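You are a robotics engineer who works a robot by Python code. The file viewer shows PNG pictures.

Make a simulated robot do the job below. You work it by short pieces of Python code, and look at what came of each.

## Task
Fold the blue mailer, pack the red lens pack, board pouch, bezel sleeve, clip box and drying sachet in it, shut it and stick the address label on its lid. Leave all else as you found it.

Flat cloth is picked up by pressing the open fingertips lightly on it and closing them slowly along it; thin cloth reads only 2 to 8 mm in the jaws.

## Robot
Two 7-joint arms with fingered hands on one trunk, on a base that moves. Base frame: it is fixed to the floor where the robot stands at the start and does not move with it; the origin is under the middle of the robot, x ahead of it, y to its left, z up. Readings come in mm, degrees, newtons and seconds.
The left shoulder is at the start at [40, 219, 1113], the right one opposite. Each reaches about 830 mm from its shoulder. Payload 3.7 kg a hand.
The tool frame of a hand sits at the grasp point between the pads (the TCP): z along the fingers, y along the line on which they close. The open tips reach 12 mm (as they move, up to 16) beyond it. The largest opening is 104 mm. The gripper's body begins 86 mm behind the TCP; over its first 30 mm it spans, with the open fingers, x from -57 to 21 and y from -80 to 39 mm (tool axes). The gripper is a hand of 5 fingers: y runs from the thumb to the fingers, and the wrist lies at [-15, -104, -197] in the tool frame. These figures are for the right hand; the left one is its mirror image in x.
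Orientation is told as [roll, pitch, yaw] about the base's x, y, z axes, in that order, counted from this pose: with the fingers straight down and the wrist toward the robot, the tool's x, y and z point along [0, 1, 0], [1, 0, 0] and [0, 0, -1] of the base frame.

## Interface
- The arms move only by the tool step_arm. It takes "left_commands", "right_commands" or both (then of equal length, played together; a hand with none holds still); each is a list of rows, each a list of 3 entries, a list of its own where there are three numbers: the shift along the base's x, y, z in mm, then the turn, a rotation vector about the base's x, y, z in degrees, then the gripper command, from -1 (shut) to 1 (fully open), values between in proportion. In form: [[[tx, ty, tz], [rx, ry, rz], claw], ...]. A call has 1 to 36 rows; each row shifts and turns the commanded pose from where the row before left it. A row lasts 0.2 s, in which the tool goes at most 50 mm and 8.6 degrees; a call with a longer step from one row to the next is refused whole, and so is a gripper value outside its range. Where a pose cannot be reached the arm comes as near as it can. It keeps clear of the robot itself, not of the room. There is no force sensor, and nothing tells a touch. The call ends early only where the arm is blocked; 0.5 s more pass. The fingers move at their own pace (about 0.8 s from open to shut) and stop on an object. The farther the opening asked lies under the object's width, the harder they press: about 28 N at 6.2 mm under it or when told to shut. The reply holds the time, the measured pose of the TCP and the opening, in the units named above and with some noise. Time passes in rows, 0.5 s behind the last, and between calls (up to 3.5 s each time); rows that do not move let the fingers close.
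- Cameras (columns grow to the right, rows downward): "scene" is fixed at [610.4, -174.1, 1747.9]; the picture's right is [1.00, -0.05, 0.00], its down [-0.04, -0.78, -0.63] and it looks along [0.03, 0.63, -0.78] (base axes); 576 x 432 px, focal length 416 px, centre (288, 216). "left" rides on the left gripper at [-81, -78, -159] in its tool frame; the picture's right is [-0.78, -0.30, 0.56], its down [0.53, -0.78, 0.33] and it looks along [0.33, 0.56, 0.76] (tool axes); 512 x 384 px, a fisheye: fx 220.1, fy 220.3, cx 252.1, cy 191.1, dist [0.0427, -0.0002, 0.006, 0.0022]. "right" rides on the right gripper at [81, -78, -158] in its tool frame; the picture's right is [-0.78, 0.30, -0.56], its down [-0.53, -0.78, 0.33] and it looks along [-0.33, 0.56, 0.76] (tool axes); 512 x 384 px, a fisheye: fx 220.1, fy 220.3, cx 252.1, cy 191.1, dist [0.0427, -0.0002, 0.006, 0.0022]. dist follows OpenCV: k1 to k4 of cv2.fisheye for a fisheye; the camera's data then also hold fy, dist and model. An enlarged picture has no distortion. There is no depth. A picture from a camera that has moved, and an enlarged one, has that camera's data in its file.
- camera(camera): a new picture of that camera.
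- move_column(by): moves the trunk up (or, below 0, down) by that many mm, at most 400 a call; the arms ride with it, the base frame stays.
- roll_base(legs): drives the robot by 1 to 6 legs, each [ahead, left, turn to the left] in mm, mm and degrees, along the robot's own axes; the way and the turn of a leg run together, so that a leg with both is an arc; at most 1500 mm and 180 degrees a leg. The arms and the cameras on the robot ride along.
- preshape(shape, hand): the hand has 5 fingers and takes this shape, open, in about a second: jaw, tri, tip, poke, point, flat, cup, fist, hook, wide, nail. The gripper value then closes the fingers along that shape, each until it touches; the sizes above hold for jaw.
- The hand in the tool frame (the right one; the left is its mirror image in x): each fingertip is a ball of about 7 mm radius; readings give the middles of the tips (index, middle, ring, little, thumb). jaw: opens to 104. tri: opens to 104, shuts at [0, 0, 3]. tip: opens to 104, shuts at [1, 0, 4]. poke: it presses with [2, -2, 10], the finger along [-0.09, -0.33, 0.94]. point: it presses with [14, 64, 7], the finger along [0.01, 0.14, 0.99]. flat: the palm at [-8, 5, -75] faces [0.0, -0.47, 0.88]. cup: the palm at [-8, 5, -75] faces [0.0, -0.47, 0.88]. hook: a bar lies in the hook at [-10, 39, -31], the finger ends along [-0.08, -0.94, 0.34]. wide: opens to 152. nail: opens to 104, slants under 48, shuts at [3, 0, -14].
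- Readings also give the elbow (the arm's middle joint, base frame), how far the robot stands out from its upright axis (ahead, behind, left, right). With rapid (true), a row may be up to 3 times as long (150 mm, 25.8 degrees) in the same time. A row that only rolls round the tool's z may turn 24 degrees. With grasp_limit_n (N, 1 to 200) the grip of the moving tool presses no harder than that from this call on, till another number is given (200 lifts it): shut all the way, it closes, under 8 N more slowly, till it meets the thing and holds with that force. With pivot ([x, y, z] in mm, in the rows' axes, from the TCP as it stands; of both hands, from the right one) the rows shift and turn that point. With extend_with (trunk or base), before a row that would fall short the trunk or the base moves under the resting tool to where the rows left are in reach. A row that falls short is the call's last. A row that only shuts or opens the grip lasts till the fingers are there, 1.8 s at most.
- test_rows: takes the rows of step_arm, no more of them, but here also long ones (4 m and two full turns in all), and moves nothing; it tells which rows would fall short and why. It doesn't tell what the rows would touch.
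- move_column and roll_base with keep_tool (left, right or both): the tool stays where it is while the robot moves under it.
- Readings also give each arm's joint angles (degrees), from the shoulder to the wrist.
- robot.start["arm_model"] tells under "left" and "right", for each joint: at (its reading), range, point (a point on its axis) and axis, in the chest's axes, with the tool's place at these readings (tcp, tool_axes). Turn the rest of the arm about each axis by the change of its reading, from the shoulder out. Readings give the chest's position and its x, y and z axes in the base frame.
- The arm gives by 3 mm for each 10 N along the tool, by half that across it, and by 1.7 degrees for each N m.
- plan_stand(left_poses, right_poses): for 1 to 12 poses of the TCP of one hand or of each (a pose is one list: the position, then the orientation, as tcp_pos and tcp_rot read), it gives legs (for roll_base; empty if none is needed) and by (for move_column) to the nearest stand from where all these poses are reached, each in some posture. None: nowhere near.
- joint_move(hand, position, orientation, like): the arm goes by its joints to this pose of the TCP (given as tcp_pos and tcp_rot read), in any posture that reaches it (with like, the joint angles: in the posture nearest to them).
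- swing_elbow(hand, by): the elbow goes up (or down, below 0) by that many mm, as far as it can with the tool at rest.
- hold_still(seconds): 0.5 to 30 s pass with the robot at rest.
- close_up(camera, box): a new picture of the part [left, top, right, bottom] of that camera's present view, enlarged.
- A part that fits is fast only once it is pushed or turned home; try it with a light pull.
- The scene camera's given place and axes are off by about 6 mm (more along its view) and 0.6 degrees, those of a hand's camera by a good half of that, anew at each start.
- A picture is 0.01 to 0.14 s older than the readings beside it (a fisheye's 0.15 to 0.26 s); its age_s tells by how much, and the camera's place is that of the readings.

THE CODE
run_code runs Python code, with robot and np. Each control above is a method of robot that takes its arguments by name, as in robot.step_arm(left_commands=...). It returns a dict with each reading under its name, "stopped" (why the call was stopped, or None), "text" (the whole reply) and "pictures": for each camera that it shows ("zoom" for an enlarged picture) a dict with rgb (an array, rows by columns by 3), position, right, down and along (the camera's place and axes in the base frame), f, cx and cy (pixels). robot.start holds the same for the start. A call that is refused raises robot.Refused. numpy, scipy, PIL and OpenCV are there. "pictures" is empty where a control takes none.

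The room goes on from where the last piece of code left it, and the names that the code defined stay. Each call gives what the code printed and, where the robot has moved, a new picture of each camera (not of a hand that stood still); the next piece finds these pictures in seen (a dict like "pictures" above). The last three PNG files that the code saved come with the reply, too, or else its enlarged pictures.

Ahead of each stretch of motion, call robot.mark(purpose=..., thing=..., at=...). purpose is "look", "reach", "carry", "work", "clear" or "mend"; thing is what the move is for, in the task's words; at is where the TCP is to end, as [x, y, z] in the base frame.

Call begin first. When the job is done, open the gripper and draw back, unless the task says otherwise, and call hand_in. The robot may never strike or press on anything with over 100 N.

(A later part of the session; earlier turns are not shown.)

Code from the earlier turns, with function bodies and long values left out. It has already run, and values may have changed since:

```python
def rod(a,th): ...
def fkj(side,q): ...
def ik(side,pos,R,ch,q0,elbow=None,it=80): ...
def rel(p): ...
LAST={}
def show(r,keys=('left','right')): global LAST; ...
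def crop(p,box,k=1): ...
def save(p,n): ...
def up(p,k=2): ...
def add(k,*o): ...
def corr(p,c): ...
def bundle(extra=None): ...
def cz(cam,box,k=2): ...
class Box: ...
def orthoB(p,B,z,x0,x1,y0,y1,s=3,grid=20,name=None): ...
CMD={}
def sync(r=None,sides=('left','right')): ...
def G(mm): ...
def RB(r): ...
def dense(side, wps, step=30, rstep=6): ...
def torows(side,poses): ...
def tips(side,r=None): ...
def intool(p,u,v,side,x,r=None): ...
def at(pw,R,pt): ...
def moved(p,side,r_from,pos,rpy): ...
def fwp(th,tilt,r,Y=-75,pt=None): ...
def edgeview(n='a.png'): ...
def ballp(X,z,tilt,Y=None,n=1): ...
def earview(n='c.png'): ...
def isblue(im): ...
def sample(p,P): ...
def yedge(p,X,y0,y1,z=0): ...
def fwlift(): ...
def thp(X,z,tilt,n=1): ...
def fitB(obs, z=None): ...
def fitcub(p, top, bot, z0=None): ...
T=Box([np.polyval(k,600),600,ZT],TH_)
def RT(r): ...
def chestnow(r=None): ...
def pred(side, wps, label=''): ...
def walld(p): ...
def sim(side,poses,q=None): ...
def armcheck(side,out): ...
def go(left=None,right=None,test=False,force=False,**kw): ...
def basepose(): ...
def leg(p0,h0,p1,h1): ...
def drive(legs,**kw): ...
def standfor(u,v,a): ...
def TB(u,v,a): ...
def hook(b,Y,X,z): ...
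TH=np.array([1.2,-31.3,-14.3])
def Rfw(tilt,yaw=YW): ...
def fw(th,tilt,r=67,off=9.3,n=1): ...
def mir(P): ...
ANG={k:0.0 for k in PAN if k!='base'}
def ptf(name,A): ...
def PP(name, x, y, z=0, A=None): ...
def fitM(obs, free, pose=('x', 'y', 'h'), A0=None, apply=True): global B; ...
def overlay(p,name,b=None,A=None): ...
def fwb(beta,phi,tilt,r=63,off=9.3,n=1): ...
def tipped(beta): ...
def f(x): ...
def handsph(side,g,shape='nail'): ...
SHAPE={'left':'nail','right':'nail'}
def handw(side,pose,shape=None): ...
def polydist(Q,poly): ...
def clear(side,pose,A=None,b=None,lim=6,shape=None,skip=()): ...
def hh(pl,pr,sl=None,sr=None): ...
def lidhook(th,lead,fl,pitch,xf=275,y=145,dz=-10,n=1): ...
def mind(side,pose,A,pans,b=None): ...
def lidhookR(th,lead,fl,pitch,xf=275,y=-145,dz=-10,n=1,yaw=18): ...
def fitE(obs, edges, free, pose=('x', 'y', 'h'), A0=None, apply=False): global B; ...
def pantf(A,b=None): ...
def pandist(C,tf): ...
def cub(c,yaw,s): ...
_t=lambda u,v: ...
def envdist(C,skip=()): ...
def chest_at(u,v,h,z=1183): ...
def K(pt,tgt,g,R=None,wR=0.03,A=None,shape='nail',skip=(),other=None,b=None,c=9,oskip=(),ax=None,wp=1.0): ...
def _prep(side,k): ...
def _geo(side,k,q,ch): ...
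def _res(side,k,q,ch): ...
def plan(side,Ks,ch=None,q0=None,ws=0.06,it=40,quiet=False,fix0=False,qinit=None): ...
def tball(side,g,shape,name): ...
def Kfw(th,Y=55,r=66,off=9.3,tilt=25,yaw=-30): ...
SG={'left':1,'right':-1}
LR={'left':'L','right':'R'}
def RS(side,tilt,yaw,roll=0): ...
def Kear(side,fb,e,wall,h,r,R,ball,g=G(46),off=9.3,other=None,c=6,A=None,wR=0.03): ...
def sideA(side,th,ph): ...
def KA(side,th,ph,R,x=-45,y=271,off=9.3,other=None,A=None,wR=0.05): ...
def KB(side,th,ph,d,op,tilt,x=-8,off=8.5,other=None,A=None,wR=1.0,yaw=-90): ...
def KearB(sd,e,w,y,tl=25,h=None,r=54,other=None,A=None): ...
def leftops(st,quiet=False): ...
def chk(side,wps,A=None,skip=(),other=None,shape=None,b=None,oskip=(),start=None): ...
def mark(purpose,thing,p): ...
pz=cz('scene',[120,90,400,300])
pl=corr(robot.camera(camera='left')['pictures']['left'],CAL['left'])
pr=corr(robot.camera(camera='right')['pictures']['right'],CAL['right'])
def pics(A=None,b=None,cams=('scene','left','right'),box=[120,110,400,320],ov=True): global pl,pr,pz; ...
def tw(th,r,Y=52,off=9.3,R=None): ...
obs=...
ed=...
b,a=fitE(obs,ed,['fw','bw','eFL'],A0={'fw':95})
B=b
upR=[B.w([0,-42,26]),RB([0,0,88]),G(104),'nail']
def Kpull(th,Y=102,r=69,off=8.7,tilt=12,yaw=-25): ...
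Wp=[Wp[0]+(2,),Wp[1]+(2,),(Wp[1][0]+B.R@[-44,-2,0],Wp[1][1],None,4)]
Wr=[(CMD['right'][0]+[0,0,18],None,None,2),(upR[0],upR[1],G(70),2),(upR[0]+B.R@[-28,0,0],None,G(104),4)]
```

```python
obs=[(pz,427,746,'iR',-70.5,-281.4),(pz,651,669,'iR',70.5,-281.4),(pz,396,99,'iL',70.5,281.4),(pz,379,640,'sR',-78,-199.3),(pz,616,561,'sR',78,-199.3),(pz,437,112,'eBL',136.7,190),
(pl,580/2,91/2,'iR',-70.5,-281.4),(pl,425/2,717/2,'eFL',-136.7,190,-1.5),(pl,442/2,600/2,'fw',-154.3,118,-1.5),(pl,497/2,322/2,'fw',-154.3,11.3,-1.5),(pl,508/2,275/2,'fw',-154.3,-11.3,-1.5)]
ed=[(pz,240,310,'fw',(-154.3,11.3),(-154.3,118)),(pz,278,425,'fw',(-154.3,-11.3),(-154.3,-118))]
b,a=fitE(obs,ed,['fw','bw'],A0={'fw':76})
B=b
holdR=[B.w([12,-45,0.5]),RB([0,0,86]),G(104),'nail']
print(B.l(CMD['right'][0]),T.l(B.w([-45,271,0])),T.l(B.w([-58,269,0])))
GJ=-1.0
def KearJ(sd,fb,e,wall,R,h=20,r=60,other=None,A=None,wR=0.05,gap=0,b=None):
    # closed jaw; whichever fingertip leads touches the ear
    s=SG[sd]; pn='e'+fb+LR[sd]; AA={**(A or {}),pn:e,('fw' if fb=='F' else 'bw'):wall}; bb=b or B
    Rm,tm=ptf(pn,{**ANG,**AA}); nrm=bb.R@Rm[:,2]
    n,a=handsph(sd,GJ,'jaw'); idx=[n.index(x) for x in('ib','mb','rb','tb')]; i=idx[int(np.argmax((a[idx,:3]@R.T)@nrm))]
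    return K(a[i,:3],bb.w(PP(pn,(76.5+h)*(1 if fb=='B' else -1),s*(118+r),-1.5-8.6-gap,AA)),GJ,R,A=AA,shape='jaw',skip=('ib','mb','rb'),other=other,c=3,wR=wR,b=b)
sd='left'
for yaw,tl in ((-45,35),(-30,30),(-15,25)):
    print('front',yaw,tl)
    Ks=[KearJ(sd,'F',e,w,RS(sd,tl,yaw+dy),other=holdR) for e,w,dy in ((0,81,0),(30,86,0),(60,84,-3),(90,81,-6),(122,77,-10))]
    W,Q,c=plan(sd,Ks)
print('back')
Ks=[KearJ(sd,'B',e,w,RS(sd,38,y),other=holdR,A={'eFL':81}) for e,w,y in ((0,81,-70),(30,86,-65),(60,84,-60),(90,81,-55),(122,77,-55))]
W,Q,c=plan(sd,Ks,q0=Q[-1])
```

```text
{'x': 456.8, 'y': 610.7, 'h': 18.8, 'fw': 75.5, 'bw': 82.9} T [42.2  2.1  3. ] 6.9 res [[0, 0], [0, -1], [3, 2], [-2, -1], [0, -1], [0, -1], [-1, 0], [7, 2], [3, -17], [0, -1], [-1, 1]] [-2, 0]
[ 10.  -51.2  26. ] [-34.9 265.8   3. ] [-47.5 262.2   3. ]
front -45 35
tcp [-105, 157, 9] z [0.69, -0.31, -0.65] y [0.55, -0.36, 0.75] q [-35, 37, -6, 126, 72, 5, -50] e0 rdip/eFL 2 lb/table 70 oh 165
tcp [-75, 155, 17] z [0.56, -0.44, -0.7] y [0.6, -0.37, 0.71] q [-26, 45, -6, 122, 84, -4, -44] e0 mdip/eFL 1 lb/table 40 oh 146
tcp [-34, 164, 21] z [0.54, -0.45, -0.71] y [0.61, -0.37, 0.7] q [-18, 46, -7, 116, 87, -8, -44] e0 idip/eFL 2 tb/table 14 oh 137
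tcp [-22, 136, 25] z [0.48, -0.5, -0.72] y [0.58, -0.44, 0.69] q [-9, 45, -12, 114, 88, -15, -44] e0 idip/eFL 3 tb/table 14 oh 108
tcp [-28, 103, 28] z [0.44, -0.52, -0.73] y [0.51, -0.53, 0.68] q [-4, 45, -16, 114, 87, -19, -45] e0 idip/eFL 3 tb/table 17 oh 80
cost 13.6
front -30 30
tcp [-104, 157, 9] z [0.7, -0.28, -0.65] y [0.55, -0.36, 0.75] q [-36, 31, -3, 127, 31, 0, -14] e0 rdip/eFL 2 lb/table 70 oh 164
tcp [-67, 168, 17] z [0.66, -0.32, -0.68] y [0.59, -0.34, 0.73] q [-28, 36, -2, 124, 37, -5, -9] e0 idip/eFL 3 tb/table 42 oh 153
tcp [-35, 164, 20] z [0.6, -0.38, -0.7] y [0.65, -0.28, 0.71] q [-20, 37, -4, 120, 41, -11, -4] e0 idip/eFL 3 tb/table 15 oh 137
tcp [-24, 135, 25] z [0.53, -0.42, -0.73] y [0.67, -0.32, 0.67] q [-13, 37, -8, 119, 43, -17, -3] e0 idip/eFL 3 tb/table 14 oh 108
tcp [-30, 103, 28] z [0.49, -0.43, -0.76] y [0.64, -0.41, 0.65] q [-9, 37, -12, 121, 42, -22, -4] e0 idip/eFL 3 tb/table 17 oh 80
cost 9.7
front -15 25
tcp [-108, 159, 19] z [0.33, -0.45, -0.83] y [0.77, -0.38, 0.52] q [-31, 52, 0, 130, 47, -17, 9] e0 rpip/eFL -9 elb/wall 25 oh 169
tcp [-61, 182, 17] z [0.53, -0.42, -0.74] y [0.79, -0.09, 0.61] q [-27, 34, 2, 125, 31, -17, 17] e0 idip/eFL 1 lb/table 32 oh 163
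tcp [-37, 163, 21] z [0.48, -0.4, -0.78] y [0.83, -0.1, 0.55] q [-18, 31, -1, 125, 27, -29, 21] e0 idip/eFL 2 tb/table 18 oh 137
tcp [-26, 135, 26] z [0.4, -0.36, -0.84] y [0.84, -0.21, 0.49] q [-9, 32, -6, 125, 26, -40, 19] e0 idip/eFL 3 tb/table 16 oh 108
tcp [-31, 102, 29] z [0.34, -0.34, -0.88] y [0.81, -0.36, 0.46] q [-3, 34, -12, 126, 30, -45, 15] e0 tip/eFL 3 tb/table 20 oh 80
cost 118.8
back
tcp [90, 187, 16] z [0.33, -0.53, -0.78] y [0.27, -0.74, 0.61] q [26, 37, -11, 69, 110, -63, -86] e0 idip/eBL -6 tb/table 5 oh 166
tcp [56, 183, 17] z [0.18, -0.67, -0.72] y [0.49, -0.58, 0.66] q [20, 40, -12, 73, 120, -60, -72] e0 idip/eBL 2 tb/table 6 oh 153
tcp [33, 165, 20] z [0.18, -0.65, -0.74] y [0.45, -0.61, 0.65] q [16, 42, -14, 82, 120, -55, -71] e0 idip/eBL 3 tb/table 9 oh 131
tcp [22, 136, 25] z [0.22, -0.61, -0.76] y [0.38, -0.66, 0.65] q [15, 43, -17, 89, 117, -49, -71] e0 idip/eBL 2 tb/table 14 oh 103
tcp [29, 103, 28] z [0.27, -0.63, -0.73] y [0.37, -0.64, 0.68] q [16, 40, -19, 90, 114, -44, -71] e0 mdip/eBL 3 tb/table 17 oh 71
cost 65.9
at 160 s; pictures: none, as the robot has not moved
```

```python
holdR=[B.w([12,-70,0.5]),RB([0,0,86]),G(104),'nail']
def KearJ(sd,fb,e,wall,R,op,h=20,r=60,other=None,A=None,wR=0.1,gap=0,b=None,c=3):
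    s=SG[sd]; pn='e'+fb+LR[sd]; AA={**(A or {}),pn:e,('fw' if fb=='F' else 'bw'):wall}; bb=b or B; ball='tb' if fb=='F' else 'ib'
    return K(tball(sd,G(op),'jaw',ball),bb.w(PP(pn,(76.5+h)*(1 if fb=='B' else -1),s*(118+r),-1.5-(9.1 if fb=='F' else 8.5)-gap,AA)),G(op),R,A=AA,shape='jaw',skip=(ball,),other=other,c=c,wR=wR,b=b)
print('front')
KF=[KearJ(sd,'F',e,w,RS(sd,tl,y),op,other=holdR,gap=gp,h=18) for e,w,y,tl,op,gp in ((0,81,-25,12,45,6),(15,85,-27,12,42,0),(35,86,-30,12,38,0),(60,84,-38,12,34,0),(85,82,-48,12,32,0),(105,79,-56,12,30,0),(124,77,-62,12,30,0))]
WF,Q,c=plan(sd,KF)
print('back')
KBk=[KearJ(sd,'B',e,w,RS(sd,tl,y),op,other=holdR,A={'eFL':81},gap=gp,h=24) for e,w,y,tl,op,gp in ((0,81,-45,8,50,5),(15,85,-45,8,50,0),(35,86,-45,8,50,0),(60,84,-48,10,50,0),(85,82,-50,12,50,0),(105,79,-52,12,50,0),(124,77,-55,12,50,0))]
WB,Q,c=plan(sd,KBk,q0=Q[-1])
```

```text
front
tcp [-69, 165, 22] z [0.15, -0.1, -0.98] y [0.88, -0.45, 0.17] q [-3, 26, 1, 131, 34, -77, -1] e0 tip/eFL 9 mb/table 22 oh 157
tcp [-48, 166, 25] z [0.17, -0.1, -0.98] y [0.87, -0.46, 0.2] q [0, 25, 1, 128, 35, -76, -3] e0 tip/eFL 7 mb/table 22 oh 152
tcp [-30, 159, 26] z [0.17, -0.11, -0.98] y [0.84, -0.51, 0.2] q [4, 25, 0, 124, 37, -76, -7] e0 tip/eFL 9 mb/table 23 oh 143
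tcp [-13, 142, 29] z [0.16, -0.13, -0.98] y [0.77, -0.61, 0.21] q [9, 25, -2, 119, 42, -76, -13] e0 tip/eFL 9 mb/table 26 oh 124
tcp [-6, 116, 32] z [0.15, -0.15, -0.98] y [0.67, -0.71, 0.21] q [14, 24, -6, 115, 47, -77, -19] e0 tip/eFL 8 mb/table 29 oh 97
tcp [-9, 94, 35] z [0.13, -0.16, -0.98] y [0.57, -0.8, 0.21] q [17, 24, -9, 112, 51, -78, -24] e0 tip/eFL 7 mb/table 32 oh 76
tcp [-17, 74, 35] z [0.12, -0.17, -0.98] y [0.49, -0.85, 0.21] q [19, 23, -11, 111, 54, -79, -27] e0 tip/eFL 6 mb/table 32 oh 60
cost 2.5
back
tcp [74, 204, 22] z [-0.08, -0.11, -0.99] y [0.74, -0.68, 0.02] q [33, 29, -6, 83, 57, -84, -27] e0 ipip/eBL 2 mb/table 13 oh 192
tcp [52, 205, 24] z [-0.13, -0.18, -0.97] y [0.74, -0.68, 0.03] q [30, 30, -3, 86, 61, -87, -25] e0 idip/eBL 2 mb/table 15 oh 185
tcp [32, 199, 23] z [-0.08, -0.23, -0.97] y [0.72, -0.68, 0.11] q [23, 30, 1, 92, 64, -85, -26] e0 idip/eBL 2 tb/table 13 oh 174
tcp [14, 182, 23] z [-0.01, -0.29, -0.96] y [0.69, -0.69, 0.21] q [17, 29, 4, 98, 66, -81, -29] e0 idip/eBL 2 tb/table 9 oh 156
tcp [5, 159, 24] z [0.08, -0.31, -0.95] y [0.65, -0.71, 0.28] q [13, 26, 4, 104, 65, -77, -31] e0 idip/eBL 2 tb/table 8 oh 133
tcp [6, 139, 27] z [0.14, -0.27, -0.95] y [0.62, -0.73, 0.3] q [13, 25, 1, 107, 60, -75, -31] e0 idip/eBL 2 tb/table 11 oh 112
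tcp [13, 119, 29] z [0.17, -0.22, -0.96] y [0.63, -0.72, 0.28] q [15, 23, -3, 109, 53, -74, -27] e0 mb/eBL 2 tb/table 13 oh 94
cost 13.6
at 160 s; pictures: none, as the robot has not moved
```

```python
ANG.update({'fw':81,'bw':81.5})
Wr=[(B.w([12,-69,16]),holdR[1],None),(holdR[0],None,None,3)]
p=CMD['left'][0]
Wl=[(p+B.R@[8,0,4],None,None),(p+B.R@[12,8,34],None,None),(WF[0][0]+[0,0,76],WF[0][1],G(90))]
chk('right',Wr); chk('left',Wl,other=holdR,A={'fw':79})
mark('reach','front left ear of the blue mailer',WF[0][0])
r=go(left=Wl,right=Wr)
r=robot.preshape(shape='jaw',hand='left'); SHAPE['left']='jaw'; CMD['left'][2]=1.0; LAST=r; show(r)
pics(cams=('scene','left','right'))
```

```text
r 0 [12, -69, 16] (6.4, 'tb', 'sR') (9.4, 'tb', 'table') 1000
  r 1 [12, -70, 0] (-9.1, 'tb', 'sR') (-6.1, 'tb', 'table') 1000
  l 0 [-91, 69, 55] (1.6, 'ib', 'fw') (75.6, 'ib', 'table') 74
  l 1 [-87, 77, 85] (5.8, 'tb', 'fw') (79.9, 'ib', 'table') 75
  l 2 [-69, 165, 98] (17.8, 'tb', 'fw') (101.2, 'ib', 'table') 88
left tcp [339.4, 744.5, 950.9] [-1.3, -10.0, -8.3] op 89.9 q [10, 43, -5, 137, 44, -82, 18] elb [-8, 888, 955] tips [-0.1, 51.9, 4.9] [-0.4, -52.9, 2.9]
right tcp [490.7, 548.9, 859.6] [0.0, 0.1, 104.5] op 88.0 q [66, 20, -73, 70, 95, -65, -52] elb [365, 210, 1069] tips [0.0, 60.2, 0.3] [-0.3, -60.3, 0.8]
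base [-11.5, 443.8, 12.2] chest [-14.3, 447.0, 1184.8] t 162.7
  err left [ 0.8 -0.3  1.5] [-0.1  0.1  0.1] box [-68.1 164.4  99. ] wall elbow 146
  err right [0.1 0.6 7.2] [-0.1 -0.  -0.3] box [ 12.2 -69.4   7.7] wall elbow 146
left tcp [339.2, 744.4, 950.8] [-1.3, -10.0, -8.4] op 95.1 q [10, 43, -5, 137, 44, -82, 18] elb [-8, 888, 955] tips [-6.6, 57.9, 3.2] [0.1, -59.0, 1.8]
right tcp [490.6, 551.2, 861.2] [-0.1, -0.4, 104.6] op 89.8 q [66, 20, -73, 70, 95, -65, -52] elb [364, 210, 1064] tips [-0.3, 54.9, 3.2] [1.3, -58.9, 1.0]
base [-11.5, 443.8, 12.2] chest [-14.5, 447.1, 1184.8] t 163.6
at 165 s; pictures: scene, right, left, a.png, b.png, c.png
```

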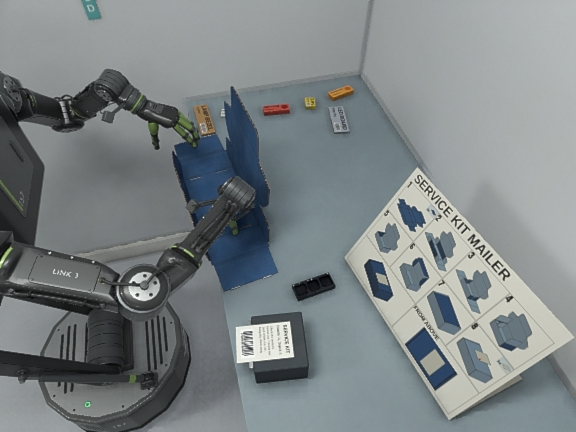

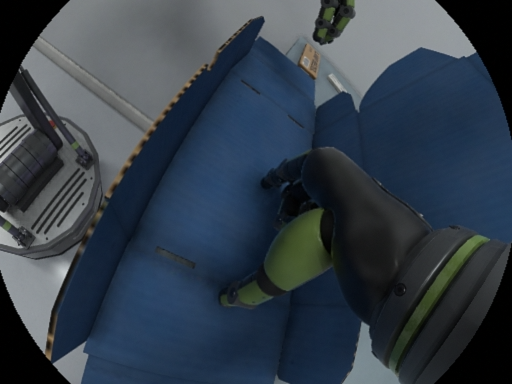

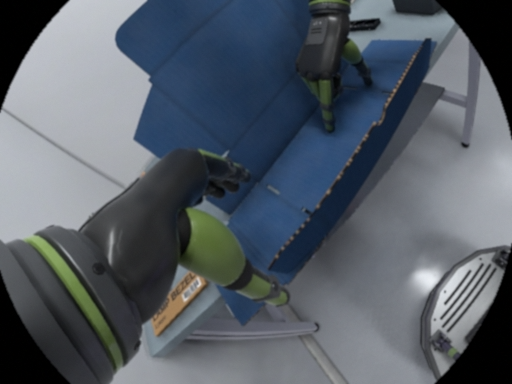

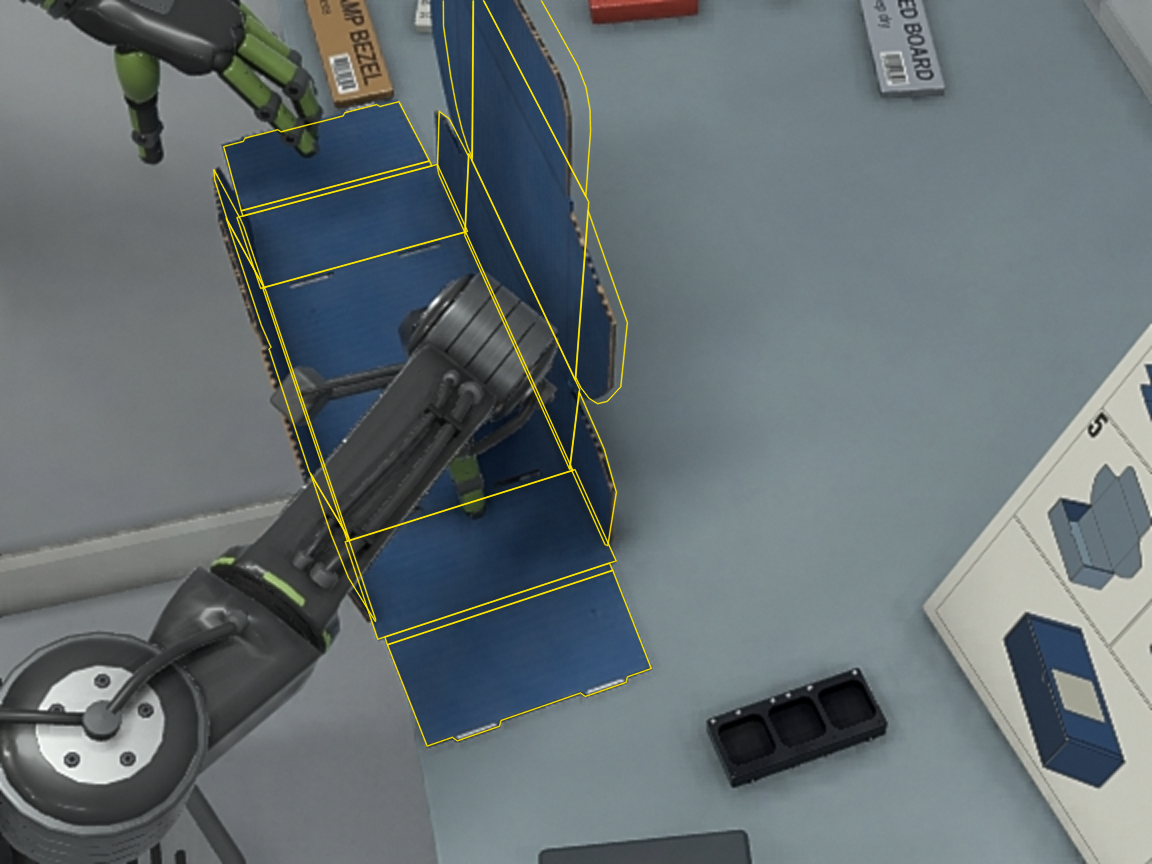

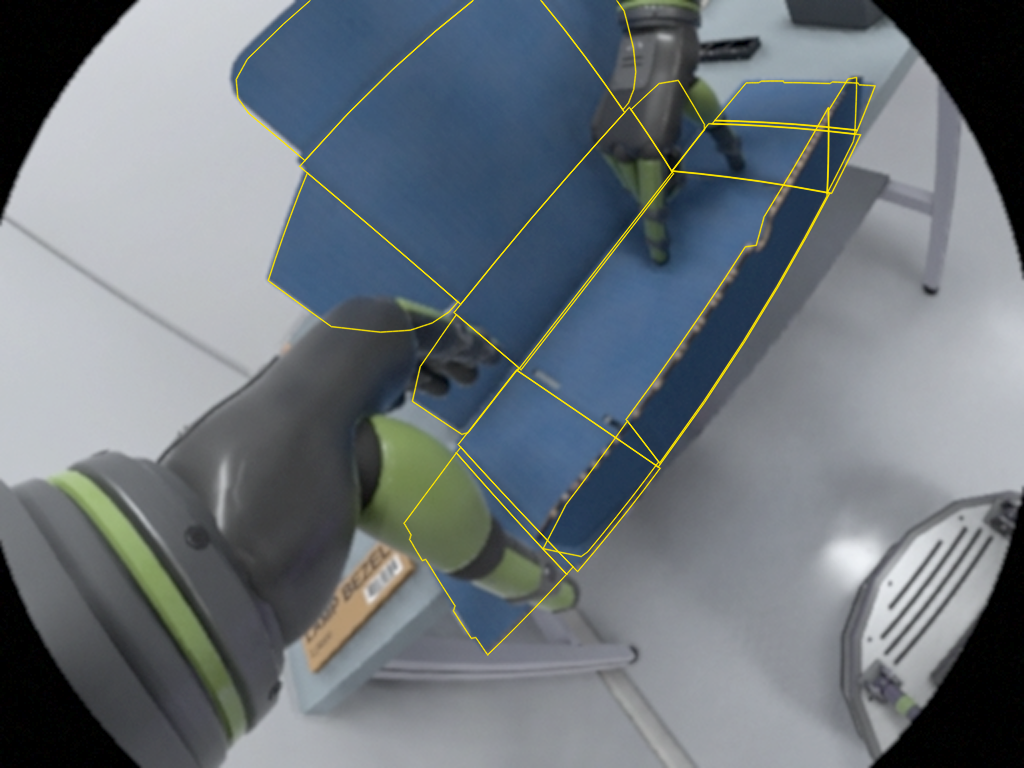

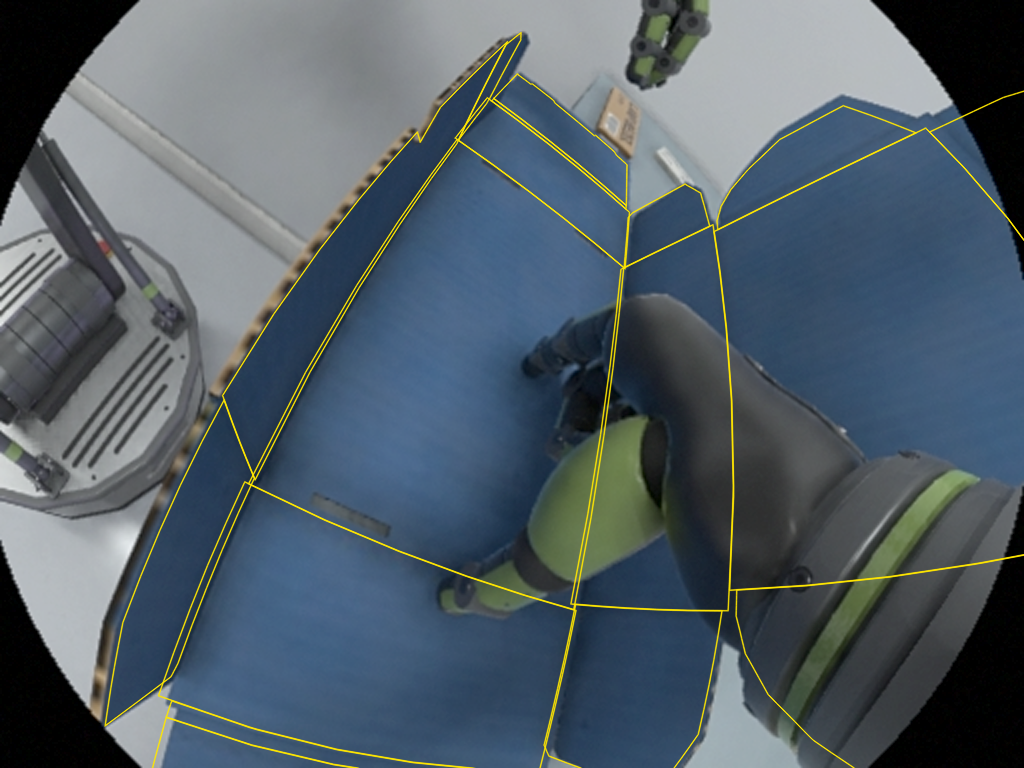

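```python
ANG.update({'fw':80.5,'bw':82.5})
W=[(WF[0][0]+[0,0,35],None,G(62))]+WF[:4]
chk('left',W,A=[{},KF[0]['A']]+[k['A'] for k in KF[1:4]],other=holdR)
mark('work','front left ear of the blue mailer',WF[-1][0])
r=go(left=W)
pics(A=KF[3]['A'],cams=('scene','left','right'))
```

```text
l 0 [-69, 165, 57] (7.7, 'tb', 'eFL') (55.3, 'mb', 'table') 156
  l 1 [-69, 165, 22] (6.0, 'tb', 'eFL') (22.1, 'mb', 'table') 156
  l 2 [-48, 166, 25] (0.0, 'tb', 'eFL') (20.8, 'mb', 'table') 152
  l 3 [-30, 159, 26] (-0.1, 'tb', 'eFL') (22.7, 'mb', 'table') 143
  l 4 [-13, 142, 29] (-0.2, 'tb', 'eFL') (17.9, 'tb', 'table') 124
left tcp [397.2, 742.5, 881.3] [0.3, -11.8, -19.9] op 27.1 q [12, 40, -14, 119, 46, -65, 0] elb [4, 877, 949] tips [-6.6, 18.7, 3.6] [-0.4, -13.7, 1.5]
base [-11.5, 443.8, 12.2] chest [-14.3, 447.3, 1184.8] t 167.4
  err left [-1.5  1.9  0.6] [ 0.3  0.  -0.4] box [-14.  143.9  29.4] wall elbow 159
at 169 s; pictures: scene, left, a.png, b.png, c.png
```

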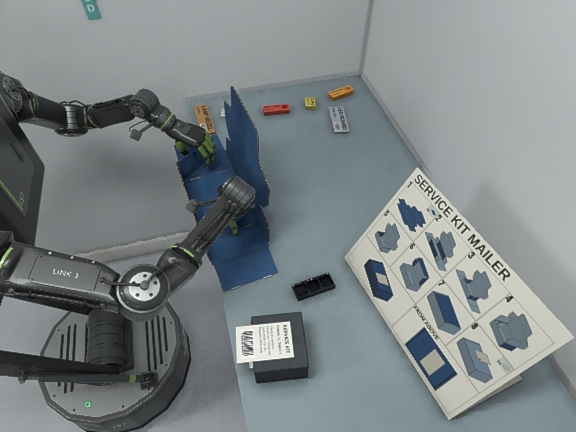

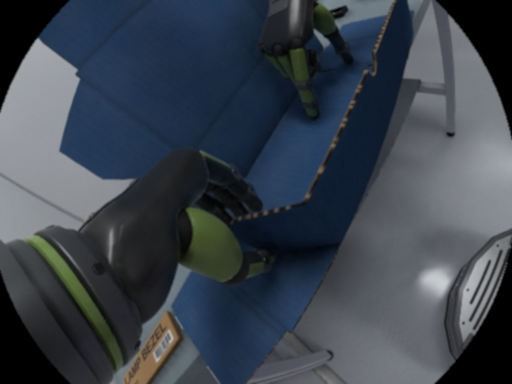

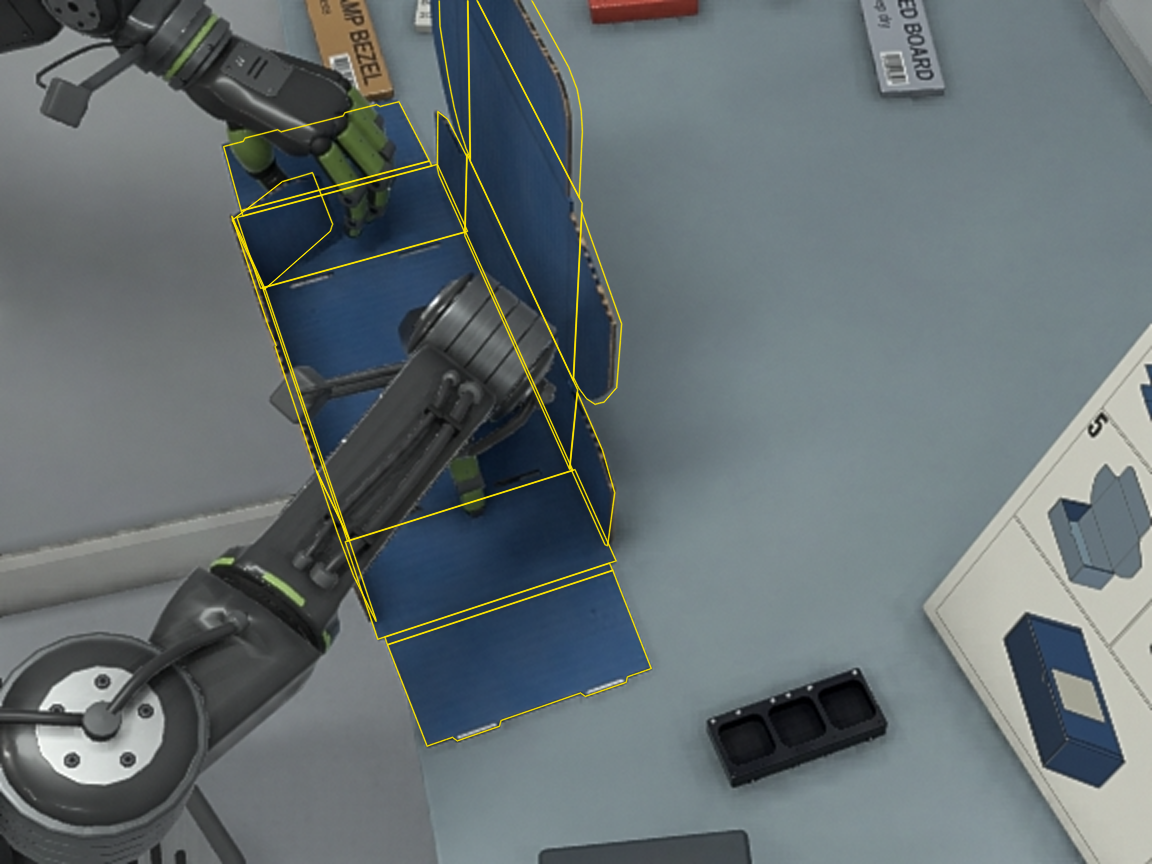

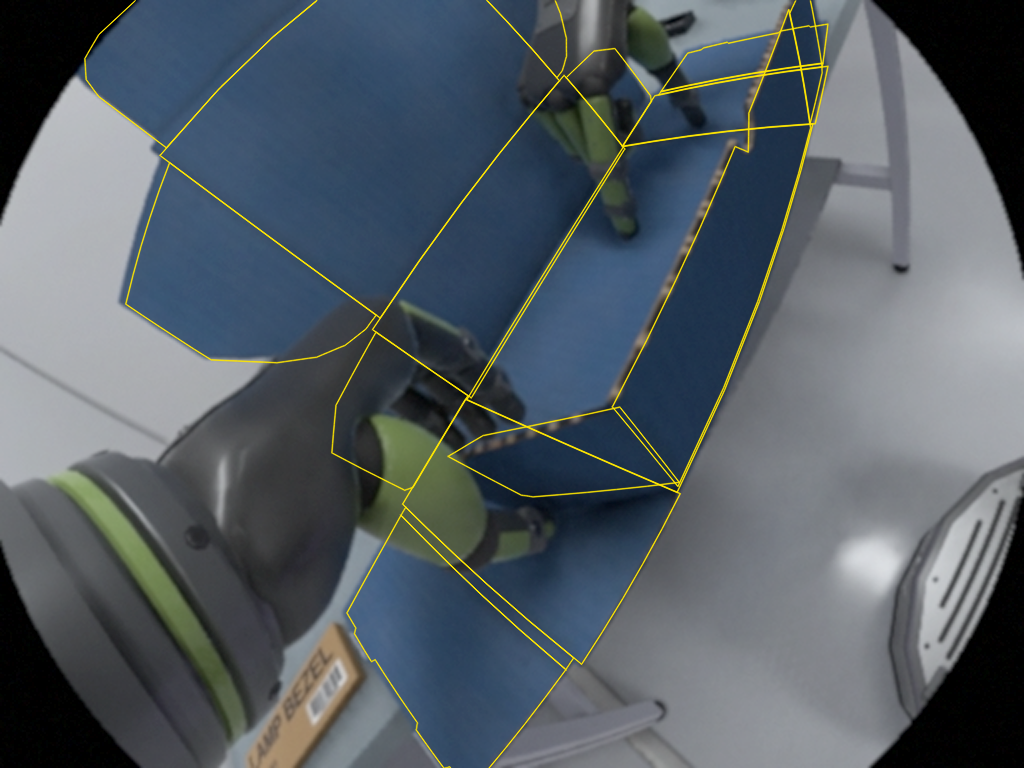

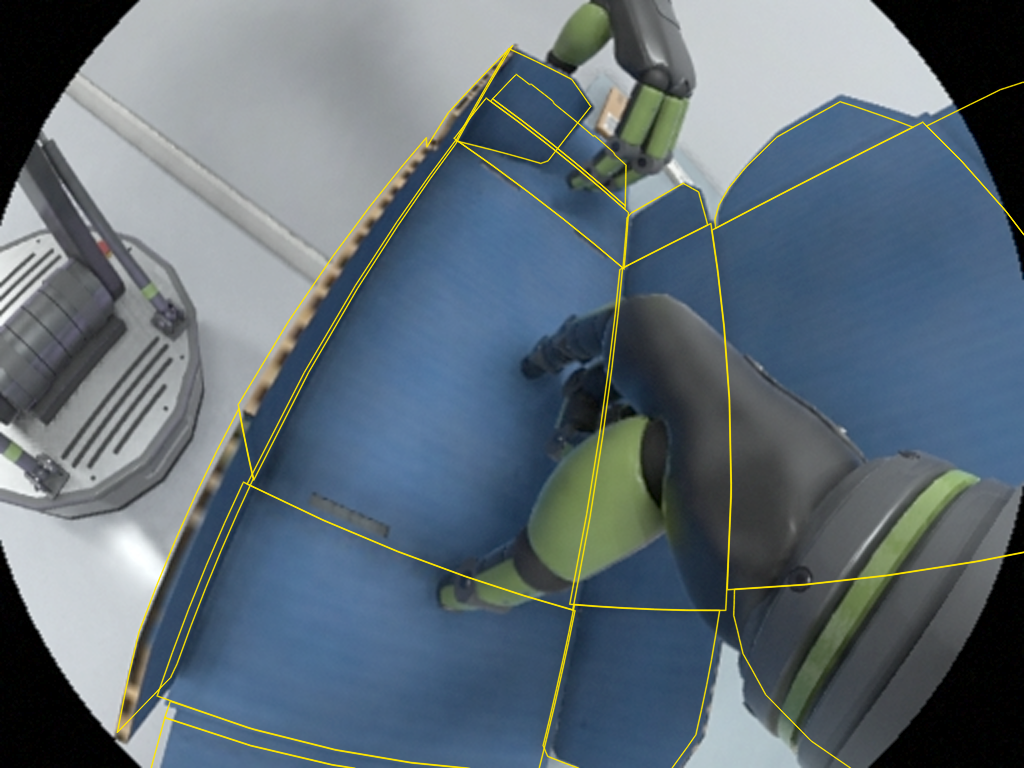

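```python
r=go(left=WF[4:])
pics(A=KF[-1]['A'],cams=('scene','right'))
print(r['left_opening'] if 'left_opening' in r else [k for k in r if 'left' in k])
```

```text
left tcp [418.3, 676.0, 887.4] [0.9, -12.1, -41.4] op 30.2 q [24, 36, -24, 112, 60, -67, -18] elb [60, 868, 955] tips [-6.2, 22.1, 4.2] [1.7, -27.5, 3.7]
base [-11.4, 443.8, 12.2] chest [-13.0, 447.3, 1183.6] t 172.4
  err left [1.  0.8 0.1] [ 0.  -0.  -0.2] box [-15.4  74.2  35.5] wall elbow 179
30.2
at 173 s; pictures: scene, left, a.png, c.png
```

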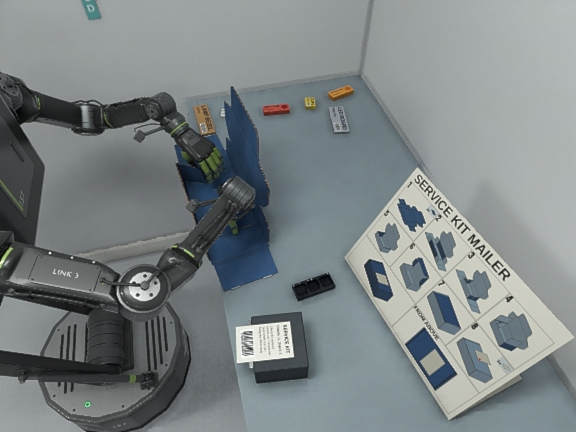

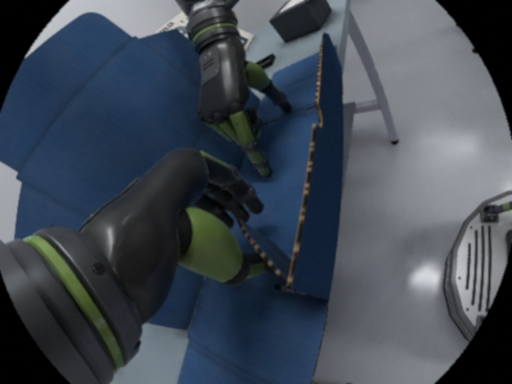

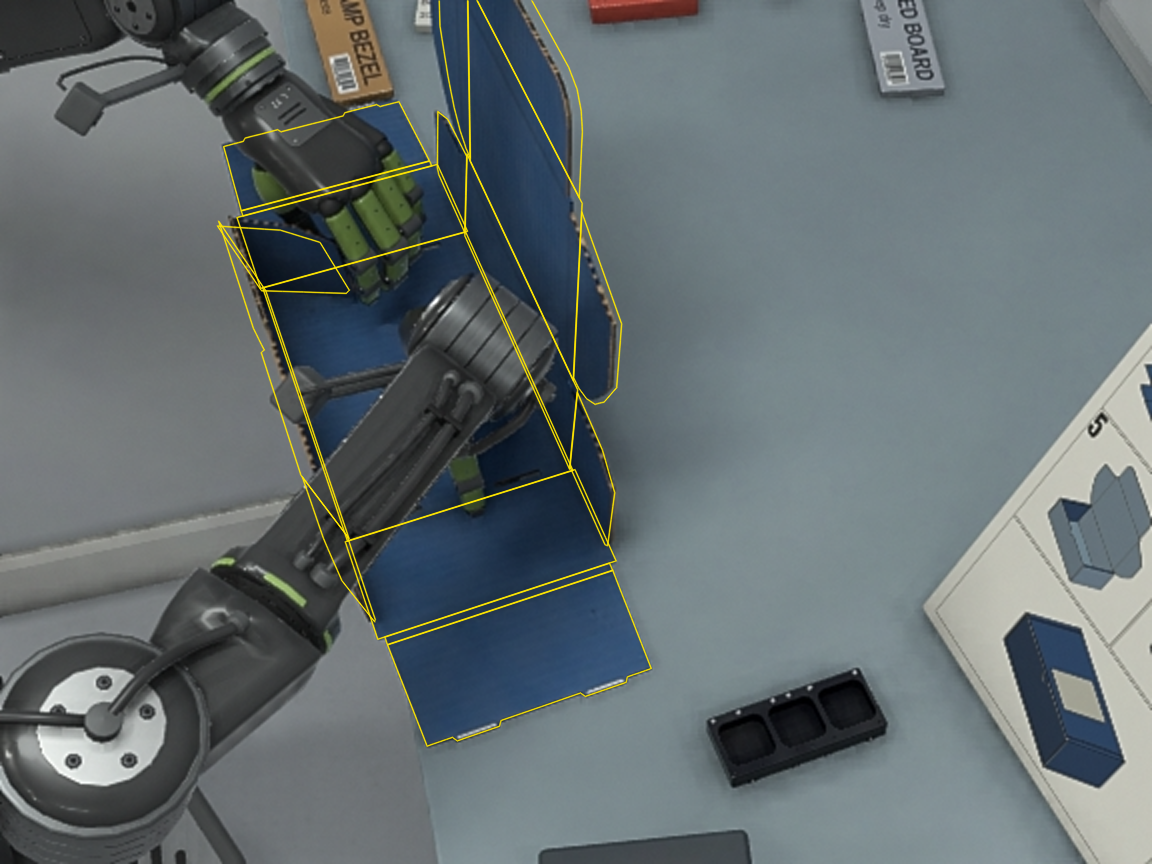

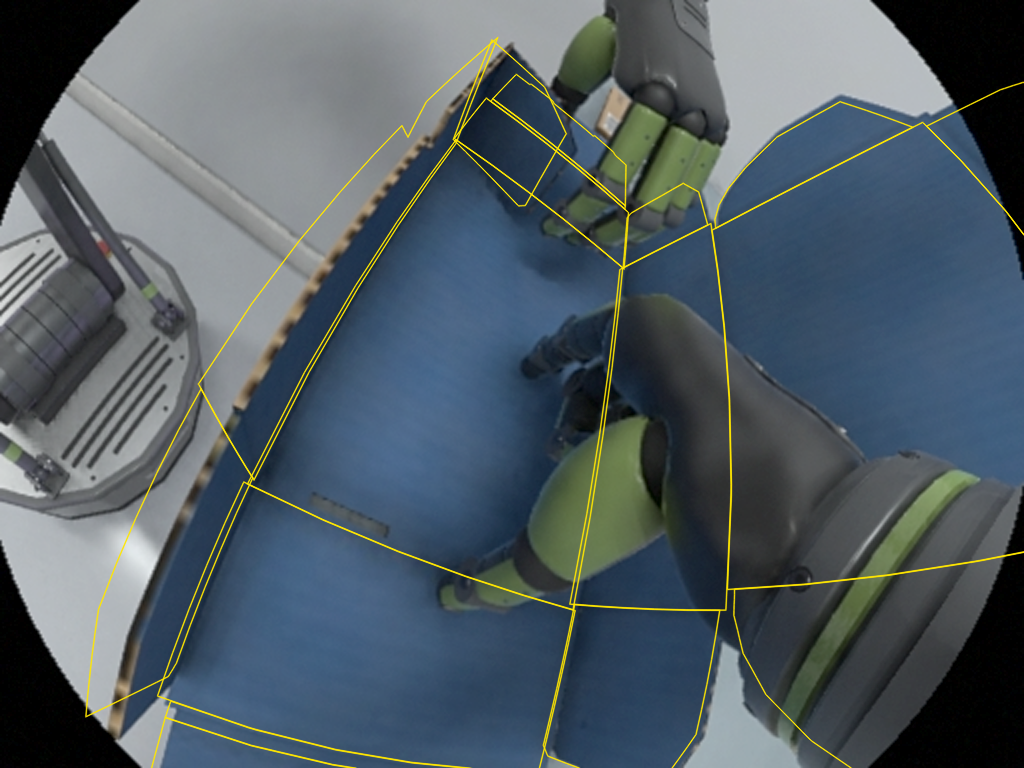

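```python
_dense0=dense
def dense(side,wps,step=30,rstep=6):
    out=_dense0(side,wps,step,rstep); gs=[o[2] for o in out]; cur=CMD[side][2]; res=[]; th=4.0/52
    for i,o in enumerate(out):
        j=i
        while j+1<len(gs) and abs(gs[j+1]-gs[j])>1e-9: j+=1     # end of this stretch of change
        if abs(o[2]-cur)>=th: cur=gs[j] if abs(gs[j]-o[2])<th else o[2]
        res.append((o[0],o[1],cur))
    return res
ANG.update({'fw':81.5,'eFL':81})
KBk=[KearJ(sd,'B',e,w,RS(sd,tl,y),50,other=holdR,gap=gp,h=24) for e,w,y,tl,gp in ((0,82.5,-45,8,6),(15,86,-45,8,0),(35,88,-45,8,0),(60,87,-48,10,0),(85,85,-50,12,0),(105,84,-52,12,0),(122,82,-55,12,0))]
WB,Q,c=plan(sd,KBk,quiet=True)
Rb=WB[0][1]
W=[(WF[5][0],WF[5][1],None),(B.w([-4,125,32]),WF[4][1],None),(B.w([4,170,30]),Rb,G(50)),(B.w([38,222,27]),None,None),(B.w([72,224,24]),None,None),WB[0]]
chk('left',W,A=[{'eFL':105},{'eFL':81},{},{},{},{}],other=holdR)
print(armcheck('left',sim('left',dense('left',W+WB[1:]))))
```

```text
l 0 [-9, 94, 35] (-7.9, 'tb', 'eFL') (23.1, 'tb', 'table') 64
  l 1 [-4, 125, 32] (0.5, 'tb', 'eFL') (20.4, 'tb', 'table') 81
  l 2 [4, 170, 30] (8.7, 'tb', 'eFL') (20.2, 'tb', 'table') 112
  l 3 [38, 222, 27] (6.9, 'rdip', 'eBL') (18.2, 'tb', 'table') 149
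  l 4 [72, 224, 24] (-2.7, 'idip', 'eBL') (15.2, 'tb', 'table') 200
  l 5 [75, 204, 22] (1.2, 'ipip', 'eBL') (12.7, 'tb', 'table') 192
{'err': np.float64(0.012473983793933883), 'wall': np.float64(136.370814161282), 'table': np.float64(136.91661448206645), 'disp': np.float64(474.2454527599268), 'card': np.float64(578.3307350244365), 'q': array([ 15.,  38., -14., 108.,  64., -58., -21.]), 'elbowT': array([-328.,  348.,   97.])}
at 173 s; pictures: none, as the robot has not moved
```

```python
W=[(WF[5][0],WF[5][1],None),(B.w([-4,125,32]),WF[4][1],None),(B.w([2,175,30]),Rb,G(50)),(B.w([36,232,27]),None,None),(B.w([74,234,24]),None,None),WB[0]]
chk('left',W[2:],other=holdR,start=W[1][:2]+(G(30),))
mark('reach','back left ear of the blue mailer',WB[0][0])
r=go(left=W)
pics()
```

```text
l 0 [2, 175, 30] (8.7, 'tb', 'eFL') (20.2, 'tb', 'table') 112
  l 1 [36, 232, 27] (12.5, 'rdip', 'eBL') (18.2, 'tb', 'table') 153
  l 2 [74, 234, 24] (7.0, 'ipip', 'eBL') (15.2, 'tb', 'table') 209
  l 3 [75, 204, 22] (2.4, 'ipip', 'eBL') (12.7, 'tb', 'table') 192
left tcp [461.9, 828.4, 875.0] [-6.1, -2.9, -24.2] op 47.9 q [34, 40, -19, 86, 66, -73, -22] elb [88, 894, 991] tips [-6.0, 31.3, 4.4] [-0.7, -32.5, 2.8]
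base [-11.5, 443.8, 12.2] chest [-12.7, 447.4, 1183.7] t 176.1
  err left [0.1 0.  1.6] [ 0.   0.2 -0.2] box [ 74.9 204.5  23.1] wall elbow 160
at 178 s; pictures: scene, left, a.png, b.png, c.png
```

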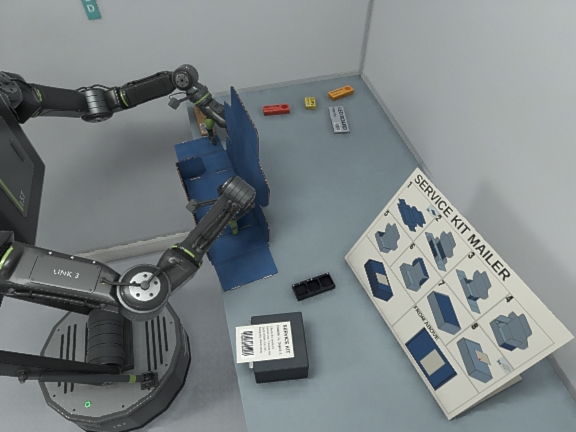

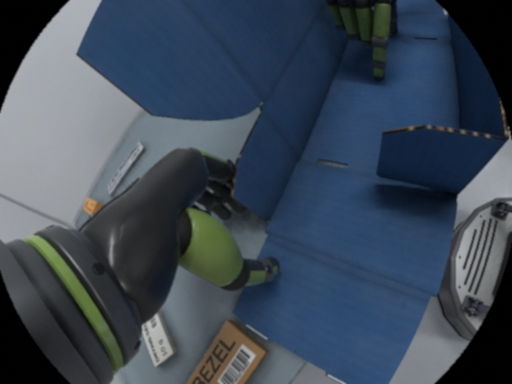

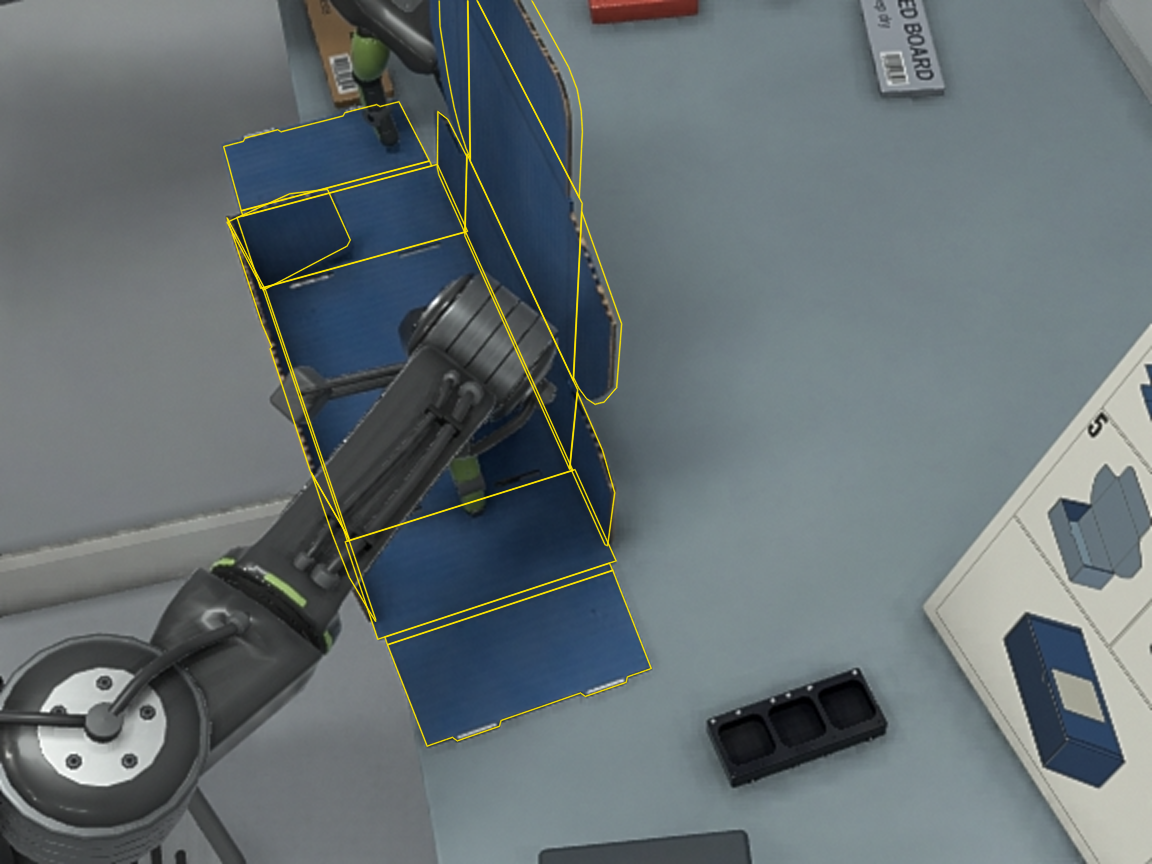

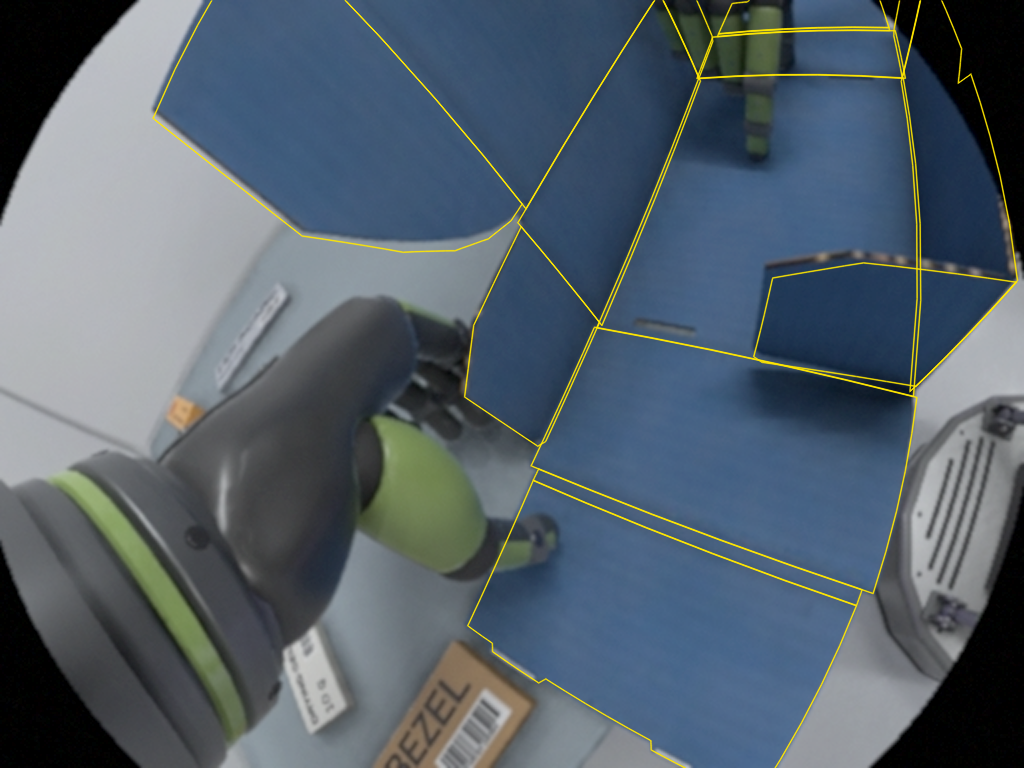

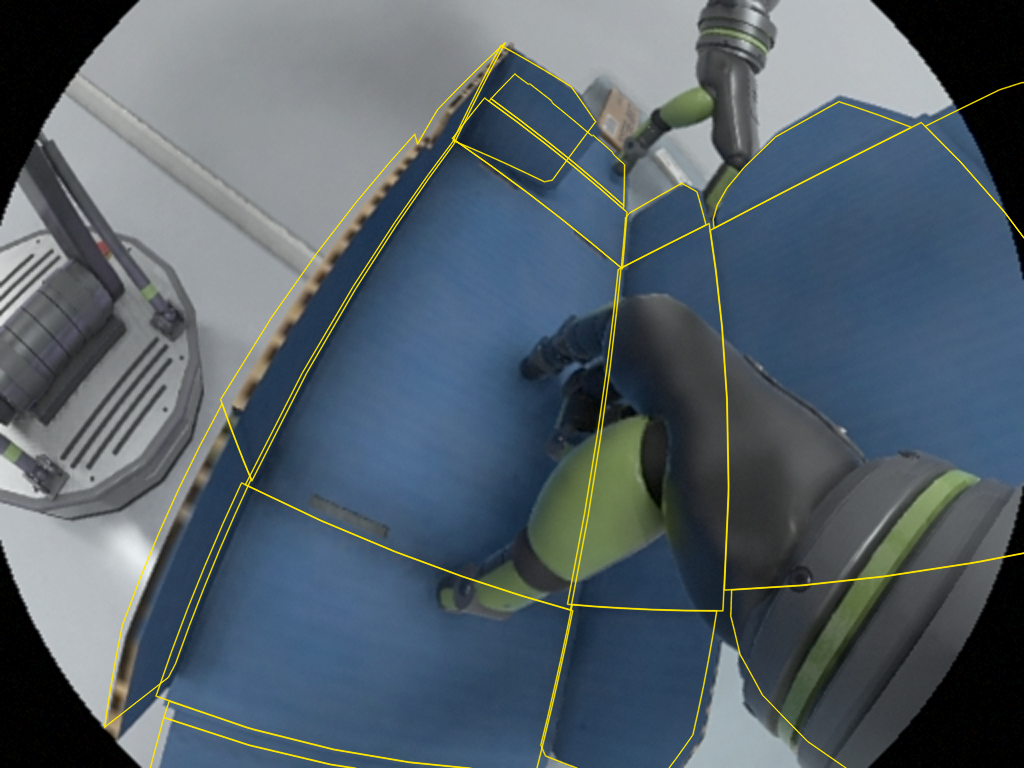

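```python
ANG.update({'fw':84.5,'eFL':86})
KBk=[KearJ(sd,'B',e,w,RS(sd,tl,y),50,other=holdR,gap=gp,h=24) for e,w,y,tl,gp in ((0,82.5,-45,8,6),(15,86,-45,8,0),(35,88,-45,8,0),(60,87,-48,10,0),(85,85,-50,12,0),(103,84,-52,12,0),(119,83,-55,12,0))]
WB,Q,c=plan(sd,KBk,quiet=True)
mark('work','back left ear of the blue mailer',WB[-1][0])
r=go(left=WB[1:])
pics(A=KBk[-1]['A'])
```

```text
left tcp [424.2, 731.9, 876.5] [-2.1, -17.7, -32.6] op 49.2 q [16, 37, -14, 107, 65, -60, -24] elb [26, 872, 943] tips [-6.2, 31.1, 4.6] [-0.7, -32.5, 2.8]
base [-11.5, 443.8, 12.2] chest [-12.8, 447.2, 1186.2] t 179.9
  err left [-0.4  0.3  2. ] [ 0.1 -0.   0.1] box [  8.1 125.2  24.6] wall elbow 168
at 182 s; pictures: scene, left, a.png, b.png, c.png
```

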